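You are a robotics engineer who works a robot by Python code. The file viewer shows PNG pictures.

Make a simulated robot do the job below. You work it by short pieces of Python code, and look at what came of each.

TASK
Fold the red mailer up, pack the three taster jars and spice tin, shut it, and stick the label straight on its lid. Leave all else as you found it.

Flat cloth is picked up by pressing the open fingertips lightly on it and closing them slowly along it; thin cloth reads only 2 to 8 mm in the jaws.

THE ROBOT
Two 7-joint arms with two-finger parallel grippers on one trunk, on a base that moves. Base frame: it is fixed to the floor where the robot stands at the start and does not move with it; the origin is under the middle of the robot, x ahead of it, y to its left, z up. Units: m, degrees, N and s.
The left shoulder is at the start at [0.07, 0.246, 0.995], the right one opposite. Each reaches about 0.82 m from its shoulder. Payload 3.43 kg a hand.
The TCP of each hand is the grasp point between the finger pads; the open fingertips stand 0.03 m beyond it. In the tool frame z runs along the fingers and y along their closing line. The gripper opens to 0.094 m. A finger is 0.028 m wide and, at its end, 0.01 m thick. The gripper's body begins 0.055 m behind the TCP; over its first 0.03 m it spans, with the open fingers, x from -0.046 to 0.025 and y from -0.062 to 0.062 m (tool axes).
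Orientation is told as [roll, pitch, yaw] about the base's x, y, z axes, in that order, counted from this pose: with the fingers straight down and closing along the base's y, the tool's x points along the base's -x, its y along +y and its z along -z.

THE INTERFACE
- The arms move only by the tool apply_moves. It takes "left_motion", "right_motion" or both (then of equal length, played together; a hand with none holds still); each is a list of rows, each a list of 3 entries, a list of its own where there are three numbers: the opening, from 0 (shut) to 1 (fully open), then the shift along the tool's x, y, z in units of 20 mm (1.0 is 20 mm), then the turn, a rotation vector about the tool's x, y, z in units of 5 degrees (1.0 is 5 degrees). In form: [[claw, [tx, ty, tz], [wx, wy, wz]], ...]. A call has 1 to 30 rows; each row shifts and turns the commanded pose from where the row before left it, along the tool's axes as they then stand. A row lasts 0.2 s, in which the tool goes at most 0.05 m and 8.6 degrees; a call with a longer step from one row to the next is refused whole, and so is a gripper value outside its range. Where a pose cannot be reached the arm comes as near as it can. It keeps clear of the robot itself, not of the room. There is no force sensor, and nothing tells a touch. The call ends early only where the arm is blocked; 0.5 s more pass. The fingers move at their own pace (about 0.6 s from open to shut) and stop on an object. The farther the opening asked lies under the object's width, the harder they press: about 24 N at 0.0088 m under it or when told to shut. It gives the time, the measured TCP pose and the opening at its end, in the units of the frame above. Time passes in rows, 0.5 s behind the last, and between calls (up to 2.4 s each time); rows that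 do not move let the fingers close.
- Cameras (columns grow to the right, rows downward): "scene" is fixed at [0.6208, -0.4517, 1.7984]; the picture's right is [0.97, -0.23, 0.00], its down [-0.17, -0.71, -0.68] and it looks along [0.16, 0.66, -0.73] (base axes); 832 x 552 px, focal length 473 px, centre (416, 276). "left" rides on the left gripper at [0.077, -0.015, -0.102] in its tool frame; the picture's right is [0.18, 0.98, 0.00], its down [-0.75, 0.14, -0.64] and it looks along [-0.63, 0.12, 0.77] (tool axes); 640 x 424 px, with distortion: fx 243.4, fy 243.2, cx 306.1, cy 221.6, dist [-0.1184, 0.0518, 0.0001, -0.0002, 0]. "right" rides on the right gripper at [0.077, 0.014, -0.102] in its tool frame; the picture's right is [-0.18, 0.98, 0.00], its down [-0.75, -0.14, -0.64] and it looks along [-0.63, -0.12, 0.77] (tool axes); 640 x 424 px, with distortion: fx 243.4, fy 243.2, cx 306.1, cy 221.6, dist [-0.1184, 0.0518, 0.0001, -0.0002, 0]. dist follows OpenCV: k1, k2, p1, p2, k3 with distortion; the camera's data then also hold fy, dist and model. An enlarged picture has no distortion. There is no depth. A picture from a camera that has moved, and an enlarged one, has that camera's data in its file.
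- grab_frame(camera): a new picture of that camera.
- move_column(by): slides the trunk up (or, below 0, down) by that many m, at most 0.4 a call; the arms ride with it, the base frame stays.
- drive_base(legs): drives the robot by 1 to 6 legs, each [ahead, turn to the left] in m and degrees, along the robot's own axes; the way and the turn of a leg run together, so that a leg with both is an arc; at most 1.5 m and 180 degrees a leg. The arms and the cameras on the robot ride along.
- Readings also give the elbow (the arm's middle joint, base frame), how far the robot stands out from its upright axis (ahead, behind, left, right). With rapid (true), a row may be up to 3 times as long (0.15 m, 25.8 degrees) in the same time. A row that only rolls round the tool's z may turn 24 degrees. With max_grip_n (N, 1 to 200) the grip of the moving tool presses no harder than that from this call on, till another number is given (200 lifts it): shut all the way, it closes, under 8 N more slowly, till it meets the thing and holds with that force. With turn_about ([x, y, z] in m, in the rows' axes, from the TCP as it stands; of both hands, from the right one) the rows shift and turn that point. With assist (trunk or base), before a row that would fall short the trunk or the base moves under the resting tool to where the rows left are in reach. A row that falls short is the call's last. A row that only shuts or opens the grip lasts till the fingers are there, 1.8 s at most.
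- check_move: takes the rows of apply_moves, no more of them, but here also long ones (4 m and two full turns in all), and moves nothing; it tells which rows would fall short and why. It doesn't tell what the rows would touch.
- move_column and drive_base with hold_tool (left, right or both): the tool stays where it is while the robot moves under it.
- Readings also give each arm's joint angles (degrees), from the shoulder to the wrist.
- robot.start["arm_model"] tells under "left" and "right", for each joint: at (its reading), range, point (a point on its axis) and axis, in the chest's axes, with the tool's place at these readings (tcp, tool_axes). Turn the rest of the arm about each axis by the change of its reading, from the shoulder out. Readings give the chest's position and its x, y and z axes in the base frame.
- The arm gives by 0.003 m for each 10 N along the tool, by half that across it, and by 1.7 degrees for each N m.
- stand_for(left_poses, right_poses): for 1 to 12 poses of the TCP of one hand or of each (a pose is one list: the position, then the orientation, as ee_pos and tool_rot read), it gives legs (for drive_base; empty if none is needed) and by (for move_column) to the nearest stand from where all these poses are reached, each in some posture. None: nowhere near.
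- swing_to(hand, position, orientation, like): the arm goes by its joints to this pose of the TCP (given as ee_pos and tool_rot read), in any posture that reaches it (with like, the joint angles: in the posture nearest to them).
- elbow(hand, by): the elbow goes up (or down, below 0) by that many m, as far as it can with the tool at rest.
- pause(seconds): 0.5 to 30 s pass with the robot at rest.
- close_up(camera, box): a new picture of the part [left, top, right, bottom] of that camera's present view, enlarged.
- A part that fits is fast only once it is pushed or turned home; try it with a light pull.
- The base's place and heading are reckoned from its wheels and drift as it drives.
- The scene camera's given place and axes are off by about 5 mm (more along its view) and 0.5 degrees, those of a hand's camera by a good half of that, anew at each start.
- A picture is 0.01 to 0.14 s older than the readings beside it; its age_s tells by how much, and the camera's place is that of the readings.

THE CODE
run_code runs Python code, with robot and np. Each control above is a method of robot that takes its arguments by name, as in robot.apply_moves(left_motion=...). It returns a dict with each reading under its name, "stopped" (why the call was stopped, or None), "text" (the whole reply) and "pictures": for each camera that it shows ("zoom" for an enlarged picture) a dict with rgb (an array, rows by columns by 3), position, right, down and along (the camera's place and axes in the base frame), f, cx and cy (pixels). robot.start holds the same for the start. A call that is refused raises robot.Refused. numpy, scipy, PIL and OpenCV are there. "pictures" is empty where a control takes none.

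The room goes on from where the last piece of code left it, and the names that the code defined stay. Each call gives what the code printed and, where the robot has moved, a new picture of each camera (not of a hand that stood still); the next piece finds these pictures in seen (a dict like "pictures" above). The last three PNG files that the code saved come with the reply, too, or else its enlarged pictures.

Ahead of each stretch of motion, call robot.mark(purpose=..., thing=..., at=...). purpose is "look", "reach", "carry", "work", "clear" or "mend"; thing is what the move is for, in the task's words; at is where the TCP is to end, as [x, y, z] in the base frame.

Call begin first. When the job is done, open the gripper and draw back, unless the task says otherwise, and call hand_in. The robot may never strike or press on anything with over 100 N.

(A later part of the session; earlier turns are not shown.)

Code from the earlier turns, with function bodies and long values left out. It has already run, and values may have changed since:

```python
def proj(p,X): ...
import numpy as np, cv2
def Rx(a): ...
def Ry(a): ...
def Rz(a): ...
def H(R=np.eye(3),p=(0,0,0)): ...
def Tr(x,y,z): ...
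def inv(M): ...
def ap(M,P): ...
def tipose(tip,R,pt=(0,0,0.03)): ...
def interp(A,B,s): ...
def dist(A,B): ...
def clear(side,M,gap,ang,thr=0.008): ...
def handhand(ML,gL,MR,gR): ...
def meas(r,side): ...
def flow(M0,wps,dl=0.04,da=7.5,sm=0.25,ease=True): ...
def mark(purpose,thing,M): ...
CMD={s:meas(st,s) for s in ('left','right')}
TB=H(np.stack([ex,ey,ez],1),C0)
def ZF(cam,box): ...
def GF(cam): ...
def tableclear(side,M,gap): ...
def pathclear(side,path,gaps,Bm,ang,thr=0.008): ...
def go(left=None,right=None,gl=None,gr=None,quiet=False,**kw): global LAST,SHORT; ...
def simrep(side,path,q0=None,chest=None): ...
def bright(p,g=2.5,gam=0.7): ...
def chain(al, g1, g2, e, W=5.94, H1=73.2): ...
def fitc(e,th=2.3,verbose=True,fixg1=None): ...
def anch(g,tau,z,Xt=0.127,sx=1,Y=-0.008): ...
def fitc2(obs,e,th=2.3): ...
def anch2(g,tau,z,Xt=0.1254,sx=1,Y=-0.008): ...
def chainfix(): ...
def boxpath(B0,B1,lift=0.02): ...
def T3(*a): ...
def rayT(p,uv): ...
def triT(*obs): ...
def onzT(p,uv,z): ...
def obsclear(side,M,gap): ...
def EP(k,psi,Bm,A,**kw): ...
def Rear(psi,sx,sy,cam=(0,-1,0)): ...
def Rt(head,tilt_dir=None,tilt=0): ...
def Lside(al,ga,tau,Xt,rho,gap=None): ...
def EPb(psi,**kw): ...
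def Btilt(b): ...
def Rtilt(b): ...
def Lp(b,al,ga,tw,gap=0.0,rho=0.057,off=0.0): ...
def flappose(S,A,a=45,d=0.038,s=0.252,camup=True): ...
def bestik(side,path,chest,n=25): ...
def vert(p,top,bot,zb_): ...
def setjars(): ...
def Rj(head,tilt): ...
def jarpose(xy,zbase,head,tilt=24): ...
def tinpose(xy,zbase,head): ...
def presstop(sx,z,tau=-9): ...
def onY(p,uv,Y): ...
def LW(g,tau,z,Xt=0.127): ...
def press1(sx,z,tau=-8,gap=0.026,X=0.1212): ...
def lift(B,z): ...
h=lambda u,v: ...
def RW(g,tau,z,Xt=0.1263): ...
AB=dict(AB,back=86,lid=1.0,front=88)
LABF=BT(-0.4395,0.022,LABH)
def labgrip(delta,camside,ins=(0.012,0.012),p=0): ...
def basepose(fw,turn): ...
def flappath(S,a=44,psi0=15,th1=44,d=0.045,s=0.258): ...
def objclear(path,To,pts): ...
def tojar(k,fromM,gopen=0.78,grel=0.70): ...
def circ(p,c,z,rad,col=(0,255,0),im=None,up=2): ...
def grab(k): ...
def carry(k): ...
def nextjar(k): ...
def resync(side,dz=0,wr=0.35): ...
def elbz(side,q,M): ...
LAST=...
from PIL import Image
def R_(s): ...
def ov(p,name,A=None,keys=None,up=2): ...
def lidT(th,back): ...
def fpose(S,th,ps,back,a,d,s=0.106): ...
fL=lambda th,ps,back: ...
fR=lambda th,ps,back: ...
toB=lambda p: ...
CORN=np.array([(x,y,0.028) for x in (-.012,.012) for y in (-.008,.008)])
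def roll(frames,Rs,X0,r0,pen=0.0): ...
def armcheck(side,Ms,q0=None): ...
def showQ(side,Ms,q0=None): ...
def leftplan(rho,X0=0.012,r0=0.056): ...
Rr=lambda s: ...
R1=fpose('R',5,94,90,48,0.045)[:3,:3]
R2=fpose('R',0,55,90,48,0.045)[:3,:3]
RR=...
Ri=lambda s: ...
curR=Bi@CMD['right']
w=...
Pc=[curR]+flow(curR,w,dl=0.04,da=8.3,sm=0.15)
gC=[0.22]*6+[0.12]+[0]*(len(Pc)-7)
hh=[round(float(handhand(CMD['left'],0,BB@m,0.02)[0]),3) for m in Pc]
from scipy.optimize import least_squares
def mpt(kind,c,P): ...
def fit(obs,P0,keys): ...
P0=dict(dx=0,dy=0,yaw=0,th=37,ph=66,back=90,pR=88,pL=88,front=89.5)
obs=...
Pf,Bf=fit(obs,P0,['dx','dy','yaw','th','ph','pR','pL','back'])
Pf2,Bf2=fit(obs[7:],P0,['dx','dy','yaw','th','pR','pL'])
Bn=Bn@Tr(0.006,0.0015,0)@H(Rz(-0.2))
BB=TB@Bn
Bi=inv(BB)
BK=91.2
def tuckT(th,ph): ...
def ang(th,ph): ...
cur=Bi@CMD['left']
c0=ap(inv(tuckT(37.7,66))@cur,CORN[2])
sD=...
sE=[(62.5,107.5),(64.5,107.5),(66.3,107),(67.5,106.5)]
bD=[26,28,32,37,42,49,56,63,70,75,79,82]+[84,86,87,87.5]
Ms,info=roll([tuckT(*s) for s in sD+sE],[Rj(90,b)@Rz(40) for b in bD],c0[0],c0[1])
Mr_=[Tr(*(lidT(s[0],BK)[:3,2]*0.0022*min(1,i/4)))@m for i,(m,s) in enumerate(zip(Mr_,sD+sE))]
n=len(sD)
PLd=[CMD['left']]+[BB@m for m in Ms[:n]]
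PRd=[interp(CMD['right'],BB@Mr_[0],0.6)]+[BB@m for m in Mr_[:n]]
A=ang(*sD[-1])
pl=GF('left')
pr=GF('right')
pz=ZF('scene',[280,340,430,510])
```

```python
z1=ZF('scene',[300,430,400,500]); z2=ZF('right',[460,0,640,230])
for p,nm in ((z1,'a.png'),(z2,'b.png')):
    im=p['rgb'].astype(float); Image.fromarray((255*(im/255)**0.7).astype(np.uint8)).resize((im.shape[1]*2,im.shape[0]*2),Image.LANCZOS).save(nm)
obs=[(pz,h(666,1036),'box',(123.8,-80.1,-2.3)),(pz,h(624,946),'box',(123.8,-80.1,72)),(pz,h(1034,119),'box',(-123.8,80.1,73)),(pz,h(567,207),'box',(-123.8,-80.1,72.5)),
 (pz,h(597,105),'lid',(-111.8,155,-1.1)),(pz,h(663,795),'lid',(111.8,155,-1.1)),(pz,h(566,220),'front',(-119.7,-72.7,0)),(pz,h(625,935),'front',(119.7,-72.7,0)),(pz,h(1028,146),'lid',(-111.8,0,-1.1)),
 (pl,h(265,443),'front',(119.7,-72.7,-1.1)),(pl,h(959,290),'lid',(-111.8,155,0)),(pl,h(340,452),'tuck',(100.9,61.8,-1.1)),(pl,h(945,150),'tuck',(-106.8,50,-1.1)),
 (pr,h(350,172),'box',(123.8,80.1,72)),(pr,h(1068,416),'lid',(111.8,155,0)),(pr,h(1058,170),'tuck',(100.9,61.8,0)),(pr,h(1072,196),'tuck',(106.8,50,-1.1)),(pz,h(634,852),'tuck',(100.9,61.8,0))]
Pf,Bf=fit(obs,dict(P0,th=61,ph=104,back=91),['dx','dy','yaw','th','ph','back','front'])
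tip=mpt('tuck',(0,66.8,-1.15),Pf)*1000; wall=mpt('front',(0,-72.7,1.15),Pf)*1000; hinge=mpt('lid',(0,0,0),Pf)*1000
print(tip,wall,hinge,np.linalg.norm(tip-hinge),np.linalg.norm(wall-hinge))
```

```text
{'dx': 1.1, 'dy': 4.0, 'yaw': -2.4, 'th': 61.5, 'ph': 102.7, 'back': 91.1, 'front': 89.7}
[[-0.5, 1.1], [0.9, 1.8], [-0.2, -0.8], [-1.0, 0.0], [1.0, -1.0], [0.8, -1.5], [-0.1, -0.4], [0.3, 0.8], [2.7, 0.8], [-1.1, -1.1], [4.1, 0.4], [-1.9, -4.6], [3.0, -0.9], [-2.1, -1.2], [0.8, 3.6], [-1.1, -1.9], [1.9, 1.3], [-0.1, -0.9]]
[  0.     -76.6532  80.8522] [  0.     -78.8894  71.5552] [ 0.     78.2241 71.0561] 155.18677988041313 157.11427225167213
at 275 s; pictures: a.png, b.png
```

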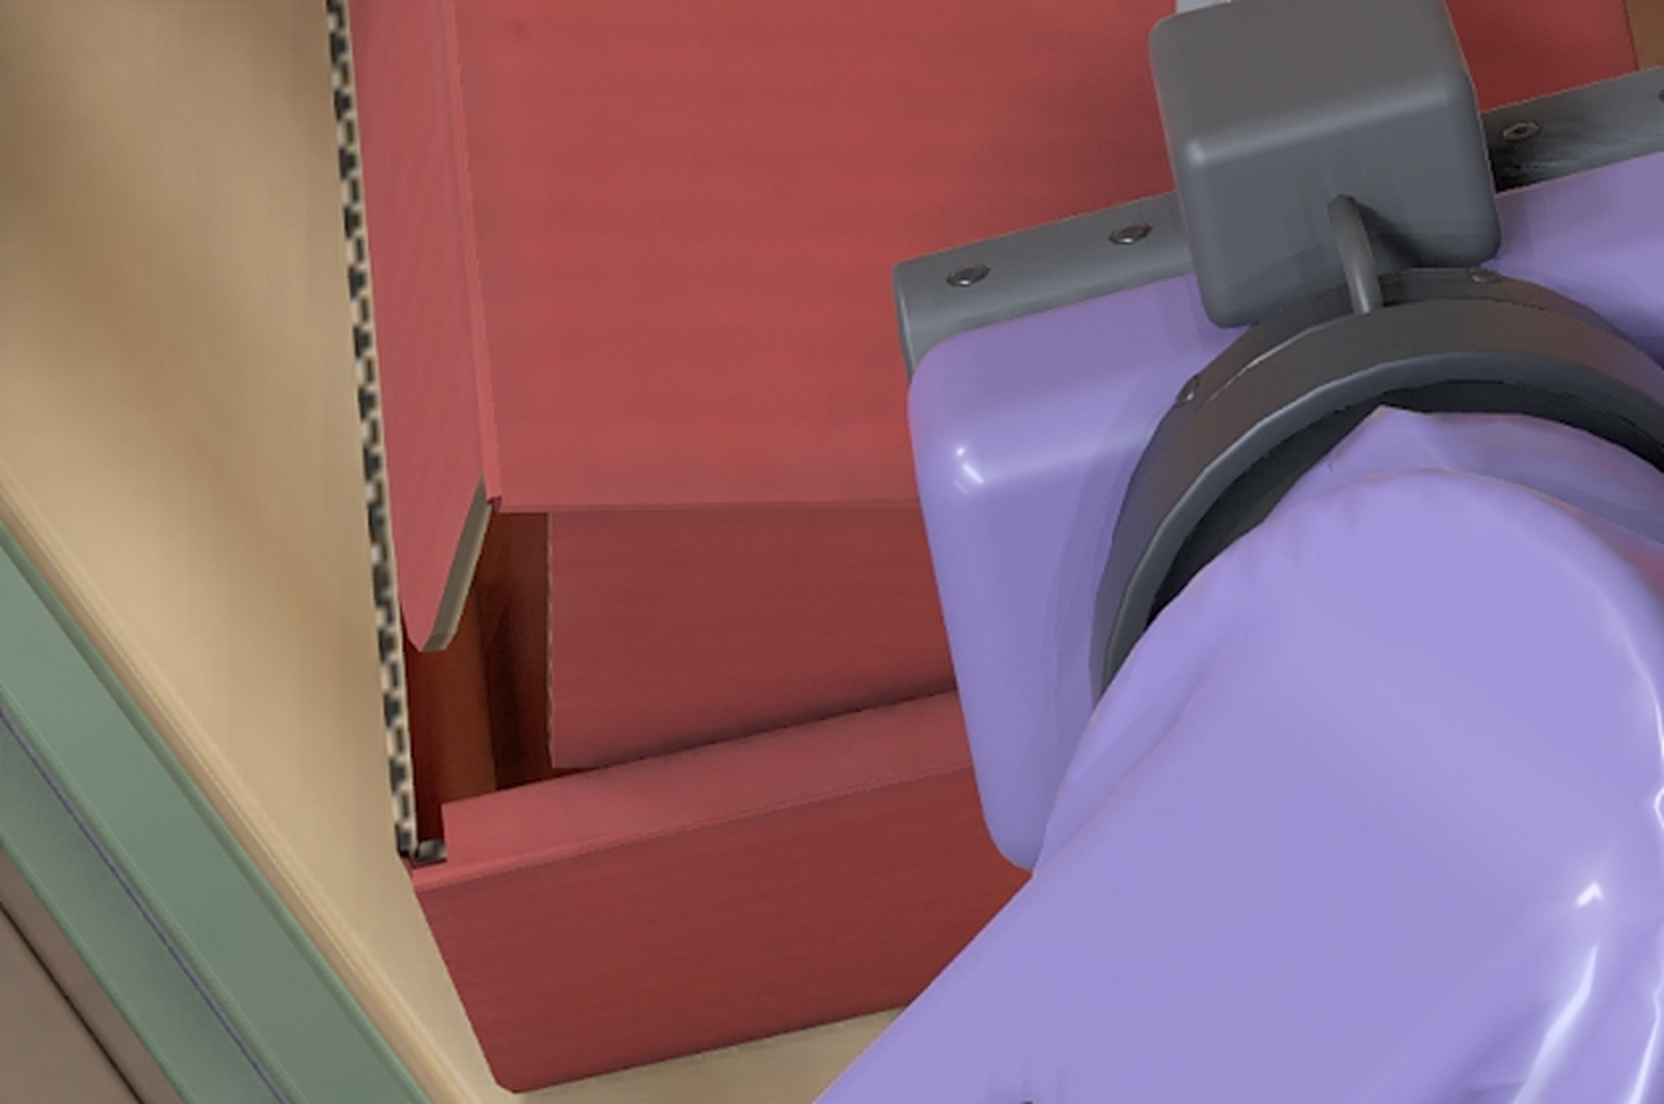

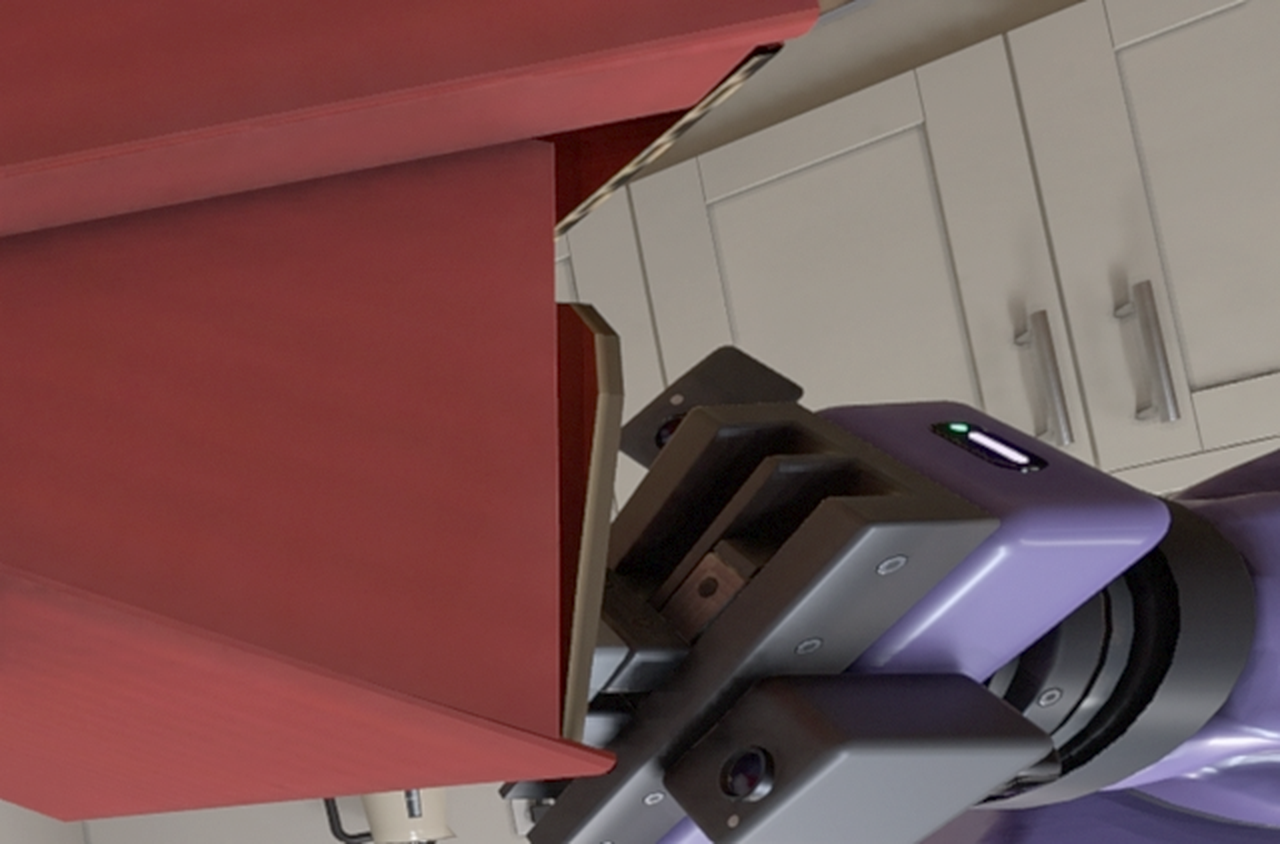

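```python
Bn=Bf; BB=TB@Bn; Bi=inv(BB)
cL=Bi@CMD['left']; cR=Bi@CMD['right']
qL=ap(inv(tuckT(61.5,102.7))@cL,CORN[2]); qR=ap(inv(lidT(61.5,BK))@cR,CORN[3]); print(qL*1000,qR*1000, ap(inv(tuckT(61.5,102.7))@Bi@meas(LAST,'left'),CORN)*1000)
sE=[(62,104.5),(63,106.3),(64.6,107),(66.2,106.7),(67.6,106),(68.3,105.5)]; bE=[83,84,85,86,86.5,87]
def put(R,c,p): M=H(R); M[:3,3]=p-R@c; return M
PLe=[BB@put(Rx(b-82)@cL[:3,:3],CORN[2],ap(tuckT(*s),qL)) for s,b in zip(sE,bE)]
PRe=[BB@put(cR[:3,:3],CORN[3],ap(lidT(s[0],BK),qR+np.array([0,0,0.0001*i]))) for i,s in enumerate(sE)]
print([(ap(Bi@m,CORN[2])*1000).round(1).tolist() for m in PLe], tableclear('left',PLe[-1],0)); simrep('left',PLe)
mark('work','red mailer tuck flap',PLe[-1])
r=go(left=PLe,right=PRe,gl=0.0,gr=0.0)
A=ang(*sE[-1])
pl=GF('left'); z1=ZF('scene',[300,410,420,500]); z2=ZF('right',[440,0,640,230])
ov(pl,'a.png',A,keys=['tuck','front'])
for p,nm in ((z1,'b.png'),(z2,'c.png')):
    im=p['rgb'].astype(float); Image.fromarray((255*(im/255)**0.7).astype(np.uint8)).save(nm)
```

```text
[ 1.2865 49.105  -3.0709] [73.9359 60.762  -1.5693] [[ 15.4946  32.1324  -6.9287]
 [  3.2023  22.0634  -8.803 ]
 [  0.1675  50.5173  -5.1744]
 [-12.1248  40.4482  -7.0486]]
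[[1.3, -72.6, 96.5], [1.3, -71.5, 93.4], [1.3, -71.5, 89.1], [1.3, -72.2, 85.0], [1.3, -73.1, 81.4], [1.3, -73.6, 79.6]] (np.float64(0.0116), 'cam')
left sim err 0.0002 margin [ 48  17 104  24  48  45  23] end [ 117   -6   40  117 -115 -119  149] max step 2.0
left T [-109.7 -168.9   95.5] err(T axes) ee [-1.6  0.9  0.2] cam [-0.7 -0.5 -0.1] deg [-0.3  0.3 -0.1] gap 0.0003 q [ 118   -6   40  118 -115 -119  149]
right T [ 29.3 -94.7 123.8] err(T axes) ee [0.8 1.8 2.3] cam [0.9 1.7 1.1] deg [-0.1  0.3 -0. ] gap 0.0 q [ 91  30  85  62 -21 -76 -50]
t 276.9 chest z 1.0943 stopped None
at 277 s; pictures: scene, right, left, a.png, b.png, c.png
```

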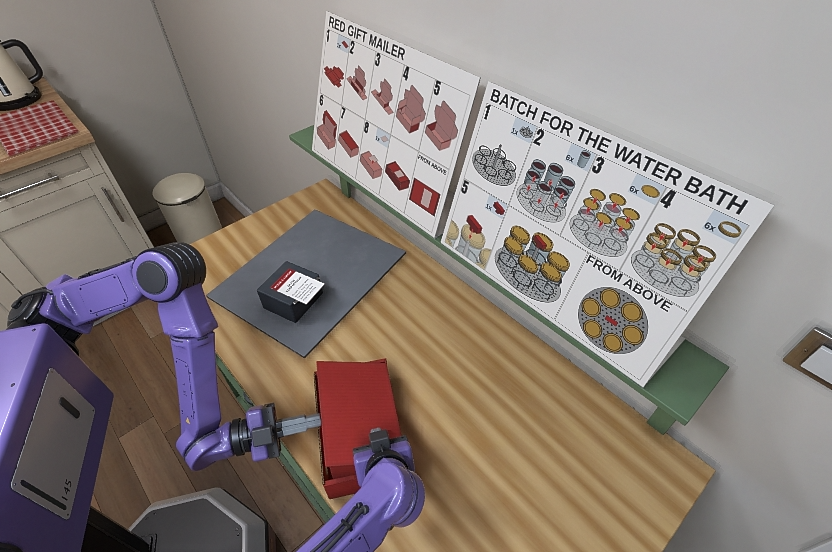

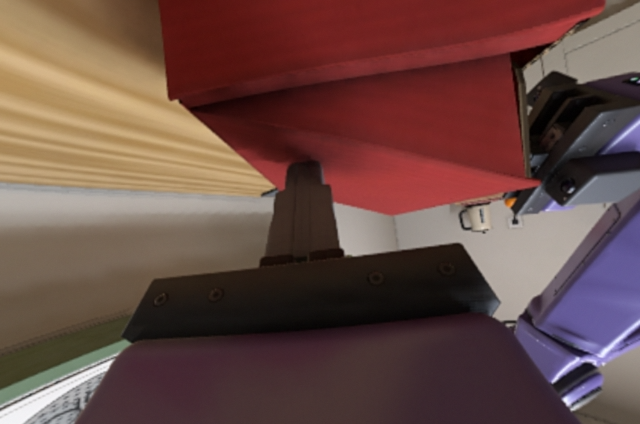

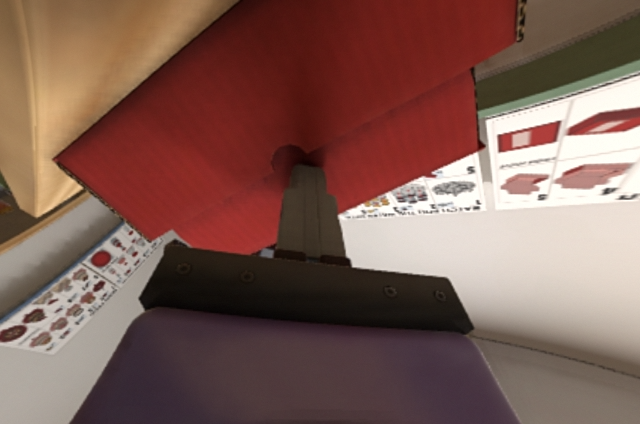

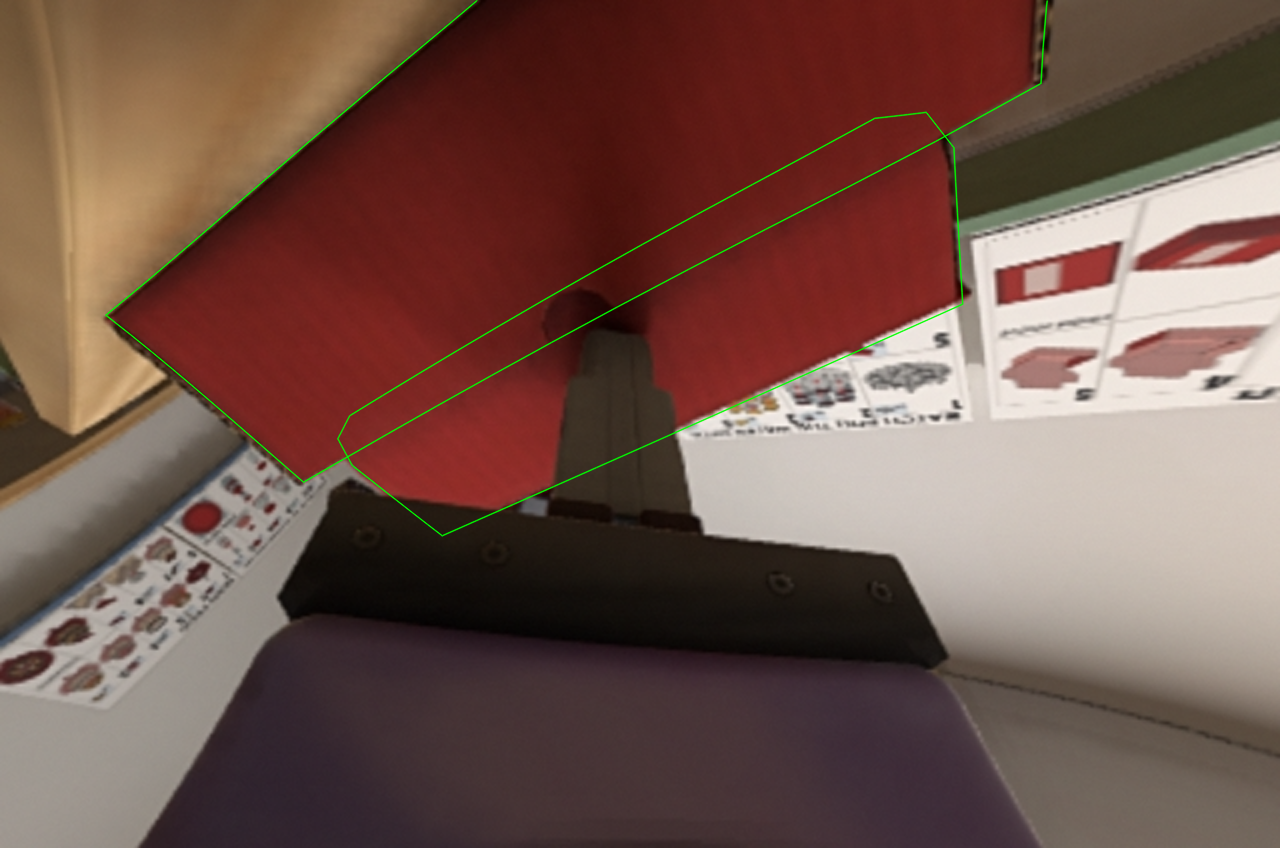

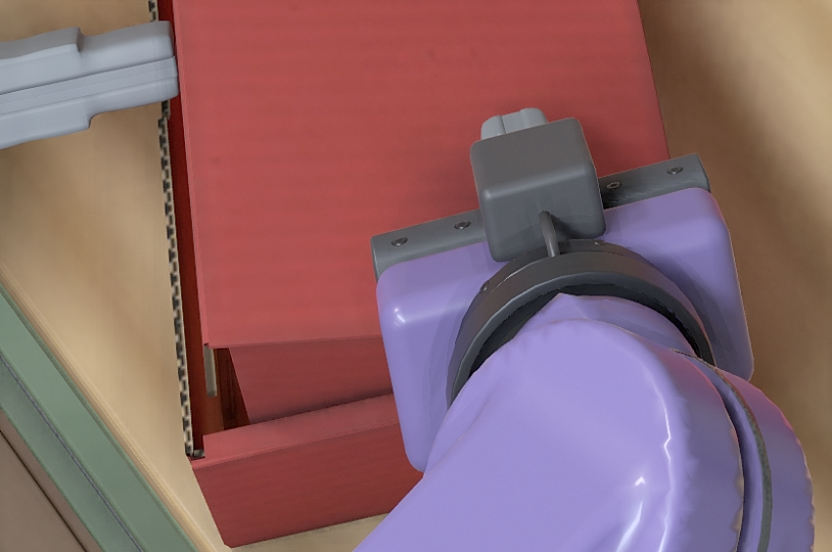

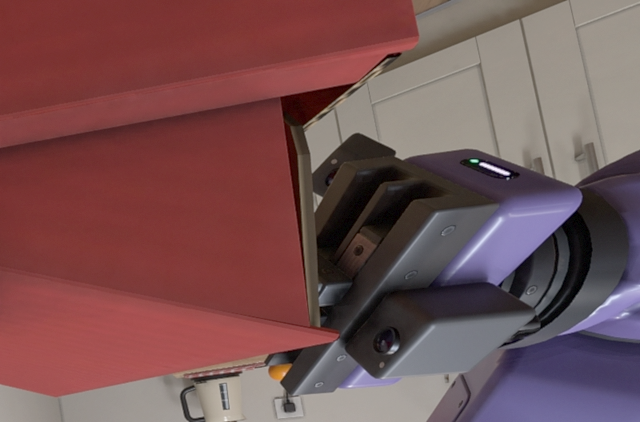

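```python
resync('left'); cL=Bi@CMD['left']
Rb=lambda b: Rj(90,b)@Rz(40)
lp=lambda th,r=0.138,n=0.0: ap(lidT(th,BK),(0.0,r,-0.00315+n))
w=[put(Rb(84),CORN[2],(0.001,-0.092,0.084)),put(Rb(72),CORN[2],(0.0,-0.098,0.125)),put(Rb(58),CORN[2],(0.0,-0.070,0.150)),put(Rb(52),CORN[2],lp(68,n=-0.006))]
P1=flow(cL,w,dl=0.035,da=8,sm=0.15)
P2=[put(Rb(52),CORN[2],lp(th,n=n)) for th,n in ((70,0),(74,0.001),(78,0.0015),(82,0.002),(86,0.002),(89,0.002),(91,0.0025),(91.4,0.0028))]
simrep('left',[BB@m for m in P1+P2]); pathclear('left',[BB@m for m in P1],0.0,Bn,ang(68,101),0.010)
print(len(P1),(ap(P2[-1],CORN[2])*1000).round(1),min(handhand(BB@m,0,CMD['right'],0)[0] for m in P1+P2), [(a,b,float(d)) for a,b,d in clear('left',P2[-1],0,ang(90,90),0.012)])
```

```text
left sim err 0.0002 margin [37 19 93 17 48 48 26] end [ 124   11   50  115 -109  -73  100] max step 14.0
  row 4 [('tip-', 'lid', 9.2), ('tip-', 'tuck', 9.7)] table 0.138 cam
  row 5 [('tip-', 'lid', 4.8), ('tip-', 'tuck', 9.6)] table 0.1295 tip-
6 [  0.  -59.8  68. ] 0.0712 [('tip-', 'front', 6.1), ('fin-', 'front', 9.5), ('tip+', 'lid', -0.4), ('tip-', 'lid', -3.1), ('tip+', 'tuck', 10.4), ('tip-', 'tuck', 4.0)]
at 277 s; pictures: none, as the robot has not moved
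```

```python
mark('work','red mailer lid',BB@P2[-1])
r=go(left=[BB@m for m in P1+P2],gl=0.0)
A=ang(90,90)
print((ap(Bi@meas(LAST,'left'),CORN[2])*1000).round(1))
pl=GF('left'); z1=ZF('scene',[280,345,440,510]); pr=GF('right')
ov(pl,'a.png',A,keys=['lid','front']); ov(pr,'c.png',A,keys=['lid','outR'])
im=z1['rgb'].astype(float); Image.fromarray((255*(im/255)**0.7).astype(np.uint8)).resize((1664,1104),Image.LANCZOS).save('b.png')
```

```text
left T [ -95.5 -143.3   99.2] err(T axes) ee [1.2 1.8 2.5] cam [ 1.3 -0.2  2.8] deg [ 0.4 -0.2  0.2] gap 0.0003 q [ 124   11   51  115 -109  -74  100]
t 280.1 chest z 1.0942 stopped None
[  0.1 -57.4  70.7]
at 280 s; pictures: scene, left, a.png, c.png, b.png
```

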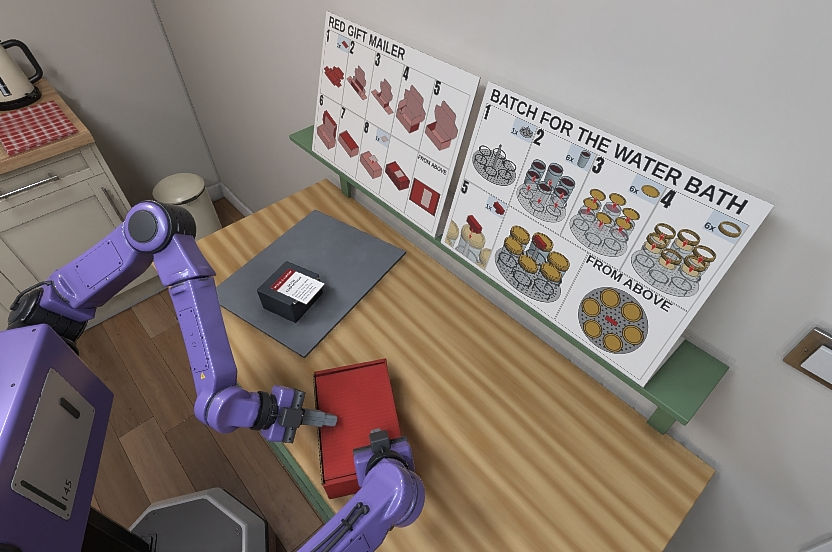

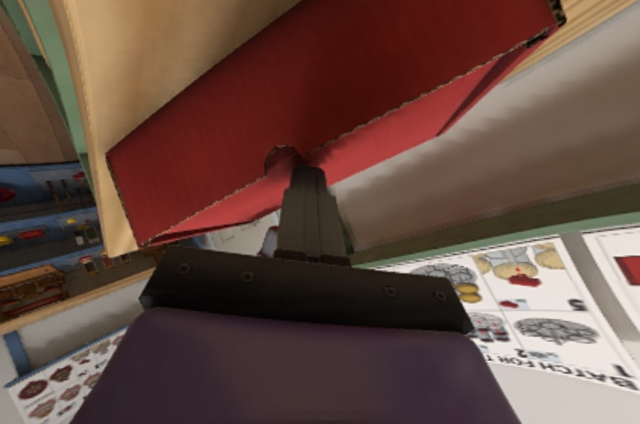

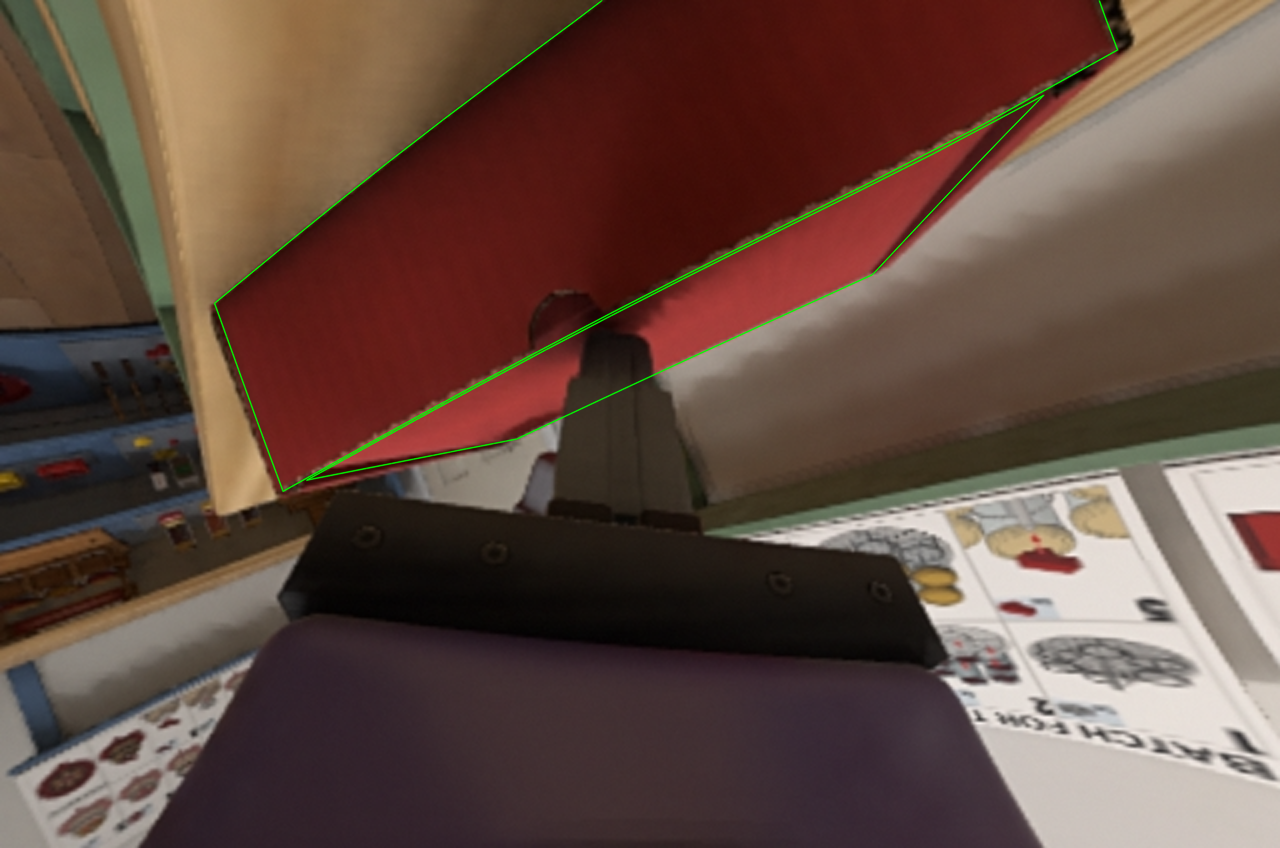

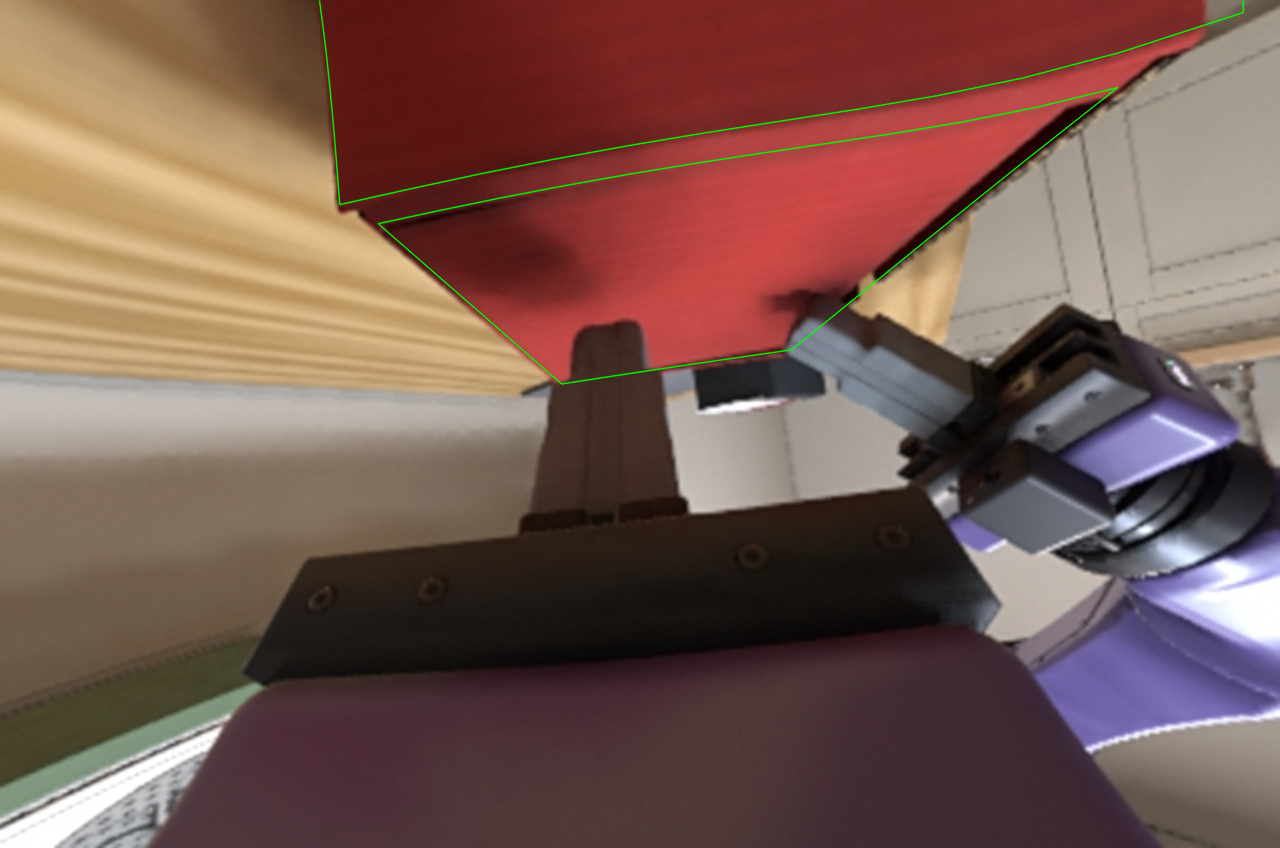

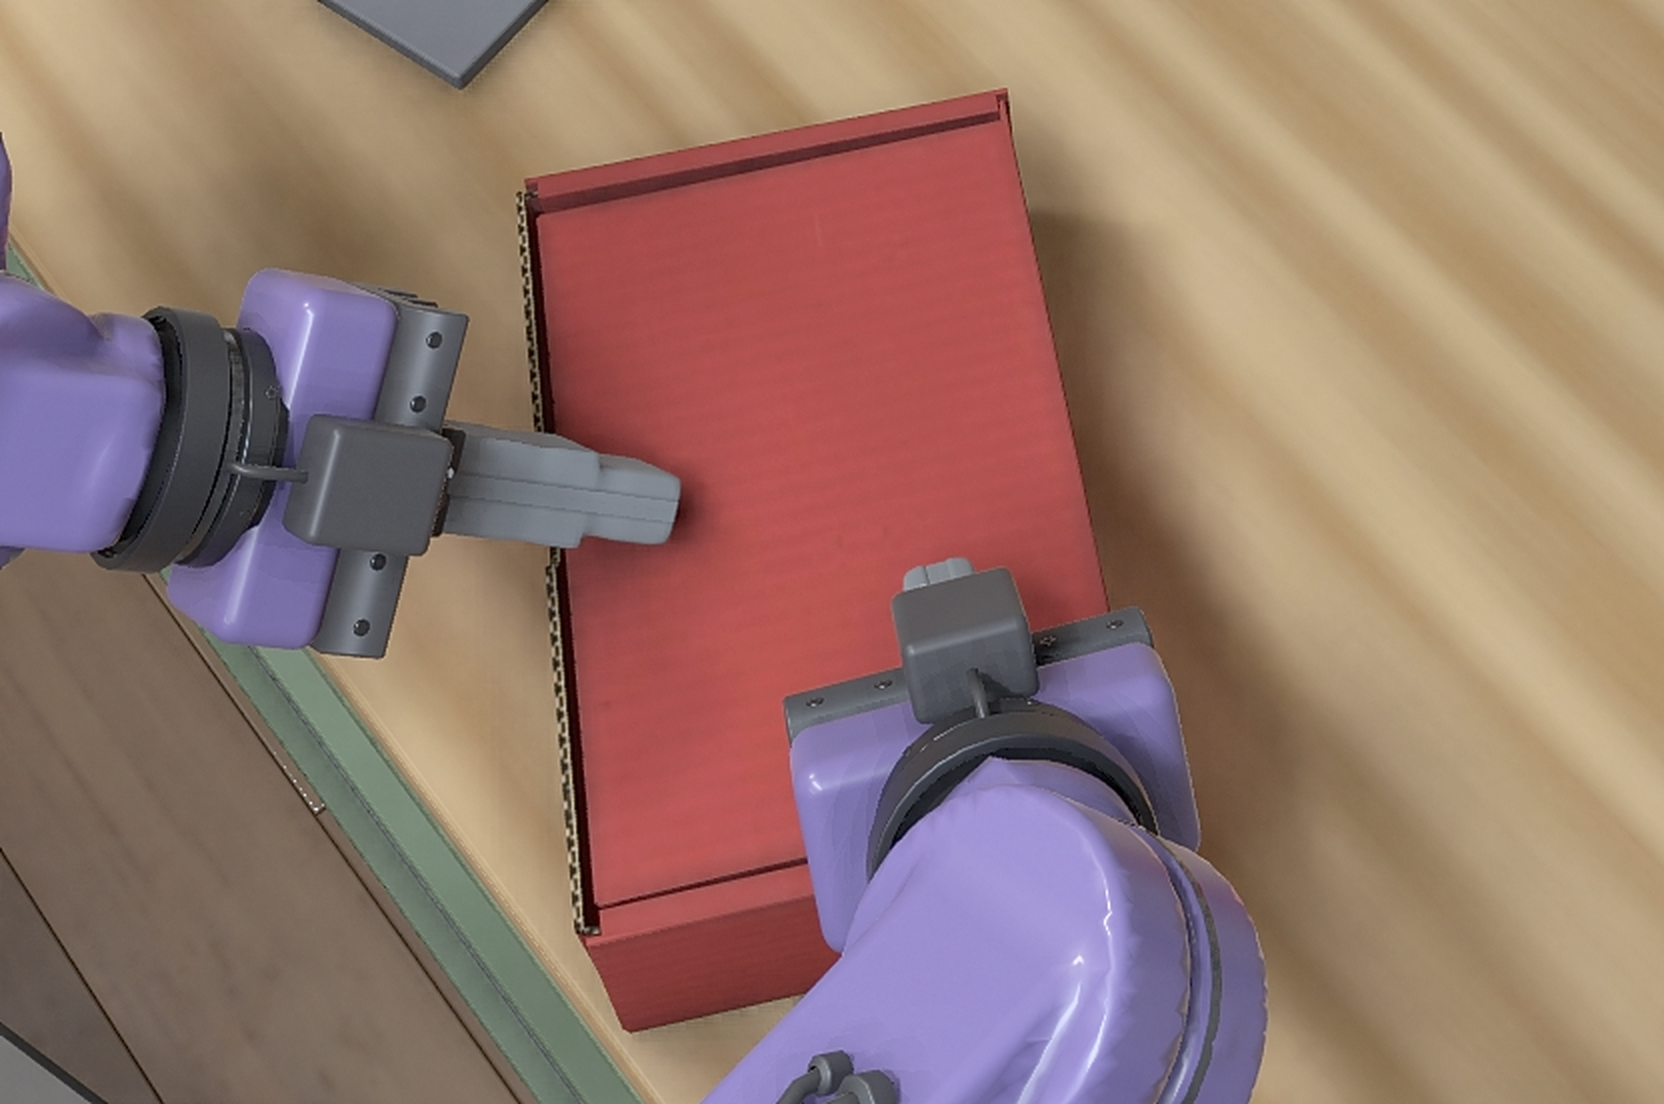

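```python
zs=ZF('scene',[245,250,345,325]); zr=ZF('right',[330,160,440,233]); zsh=ZF('scene',[345,120,455,225])
for p,nm in ((zs,'a.png'),(zr,'b.png'),(zsh,'c.png')):
    im=p['rgb'].astype(float); Image.fromarray((255*(im/255)**0.8).astype(np.uint8)).resize((im.shape[1]*2,im.shape[0]*2),Image.LANCZOS).save(nm)
print(LABF, Bn, np.degrees(np.arctan2(Bn[1,0],Bn[0,0])))
print(LAST['stands out'],LAST['robot x, y, heading'],LAST['trunk travel left (down, up)'],LAST['chest position'])
```

```text
[[ 0.9461 -0.3239  0.     -0.4395]
 [ 0.3239  0.9461  0.      0.022 ]
 [ 0.      0.      1.      0.081 ]
 [ 0.      0.      0.      1.    ]] [[ 0.8659  0.5002  0.     -0.0616]
 [-0.5002  0.8659  0.     -0.0798]
 [ 0.      0.      1.      0.    ]
 [ 0.      0.      0.      1.    ]] -30.013994454350527
[0.694, 0.272, 0.351, 0.433] [-0.0003, 0.0012, 0.0] [-0.675, 0.165] [-0.001, 0.0001, 1.0942]
at 280 s; pictures: a.png, b.png, c.png
```

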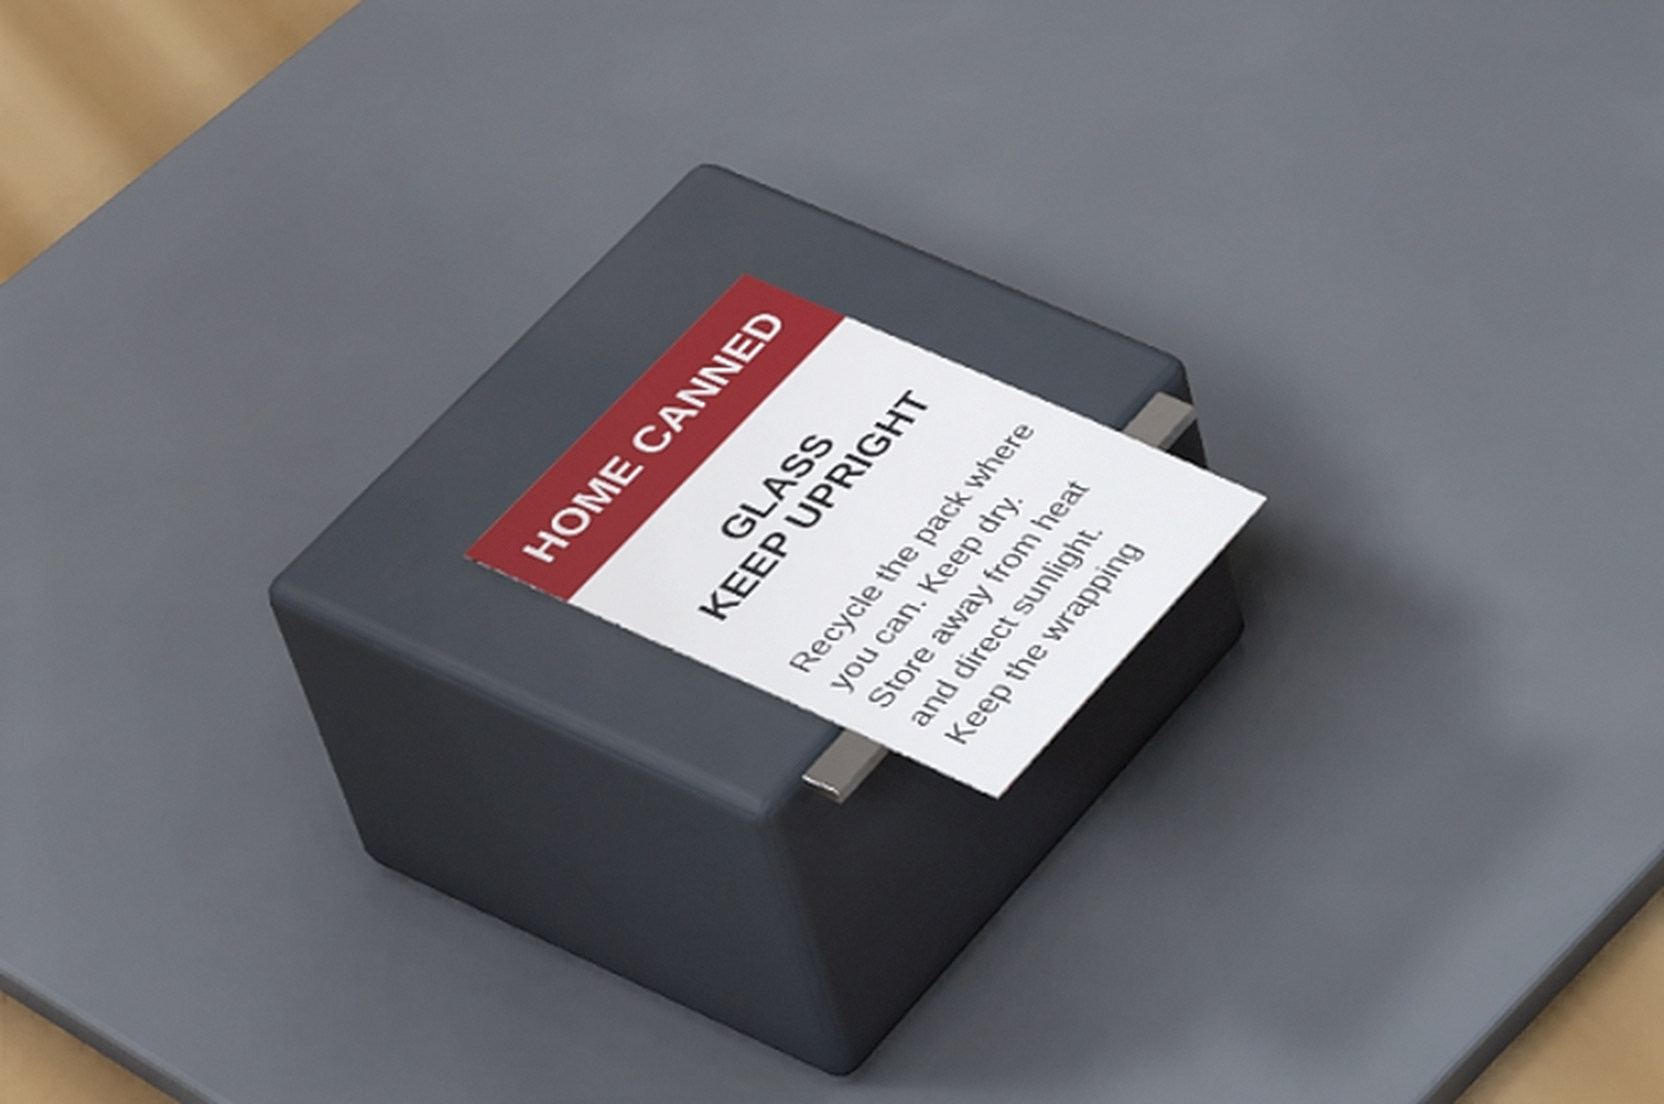

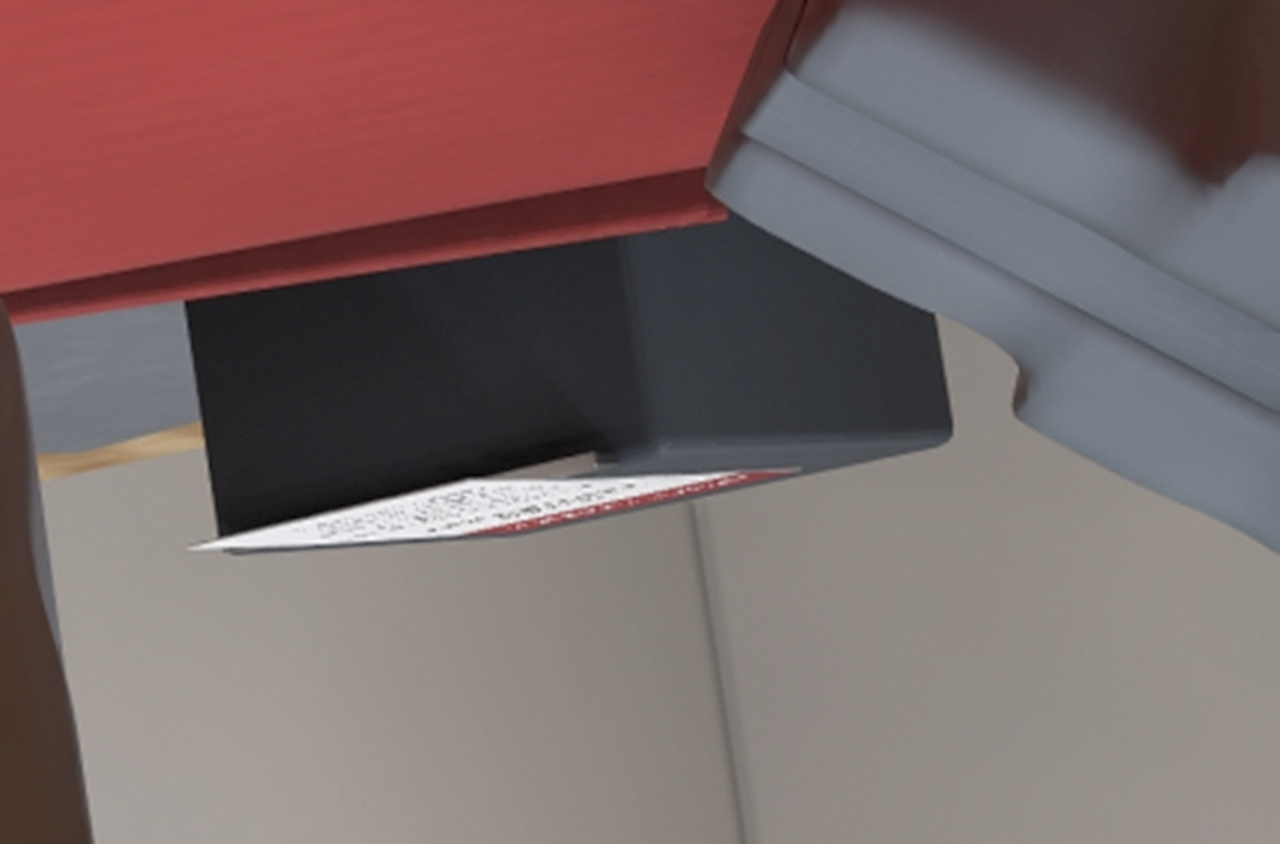

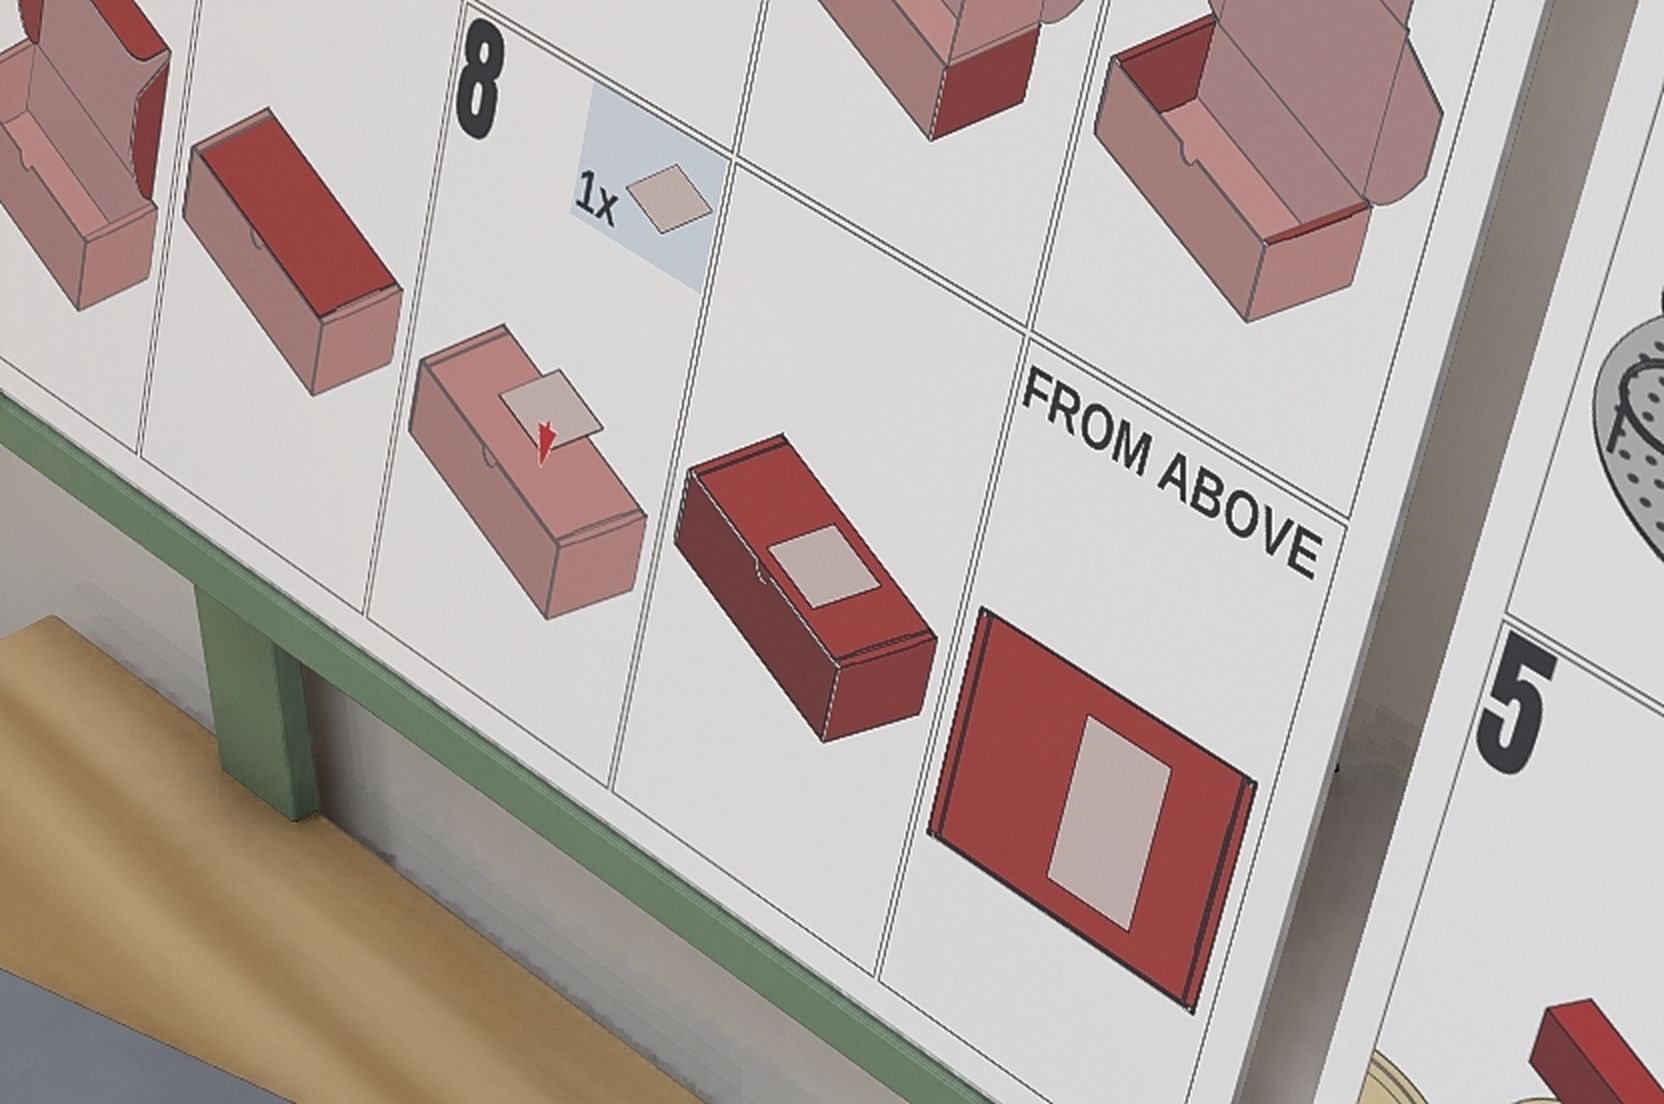

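```python
import cv2
Hm=cv2.getPerspectiveTransform(np.float32([(982,607),(1257,783),(1193,1014),(928,831)]),np.float32([(-123.8,80.8),(123.8,80.8),(123.8,-80.8),(-123.8,-80.8)]))
q=cv2.perspectiveTransform(np.float32([[(1088,714),(1172,768),(1130,932),(1046,876)]]),Hm)[0]; print(q.round(1),q.mean(0))
for nm,a,b in (('foot near',(1000,798),(470,478)),('foot far',(1267,497),(188,548)),('head near',(463,556),(802,469)),('strip near',(846,796),(596,455))):
    t=triT((zs,h(*a)),(zr,h(*b))); print(nm,t)
C=np.array([onzT(zs,h(*uv),0.081) for uv in ((745,275),(463,556),(1000,798),(1267,497))]); print(C, ap(inv(LABF),C).round(4))
for uv in ((846,796),(806,778),(888,750),(1196,410),(1160,393),(765,815),(272,595),(707,165),(1183,365)): print(uv,(ap(inv(LABF),onzT(zs,h(*uv),0.079))*1000).round(1))
```

```text
[[-17.5  57.4]
 [ 57.9  57.6]
 [ 59.3 -57.4]
 [-17.9 -58.2]] [20.4436 -0.1585]
foot near (array([-0.3725,  0.0052,  0.0828]), np.float64(0.0008702352028012039))
foot far (array([-0.3971,  0.0758,  0.0835]), np.float64(0.0007513446326401188))
head near (array([-0.4788, -0.032 ,  0.0842]), np.float64(0.0015358594429317207))
strip near (array([-0.3916, -0.013 ,  0.0813]), np.float64(0.0005676414175883552))
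[[-0.5064  0.0388  0.081 ]
 [-0.482  -0.0326  0.081 ]
 [-0.3742  0.005   0.081 ]
 [-0.3995  0.0762  0.081 ]] [[-0.0579  0.0375 -0.    ]
 [-0.0579 -0.0379 -0.    ]
 [ 0.0563 -0.0372 -0.    ]
 [ 0.0554  0.0383 -0.    ]]
(846, 796) [ 32.1 -47.9  -2. ]
(806, 778) [ 23.8 -47.9  -2. ]
(888, 750) [ 32.  -36.6  -2. ]
(1196, 410) [31.  50.3 -2. ]
(1160, 393) [23.  50.6 -2. ]
(765, 815) [ 22.8 -57.5  -2. ]
(272, 595) [-82.4 -59.1  -2. ]
(707, 165) [-83.1  57.3  -2. ]
(1183, 365) [22.5 58.  -2. ]
at 280 s; pictures: none, as the robot has not moved
```

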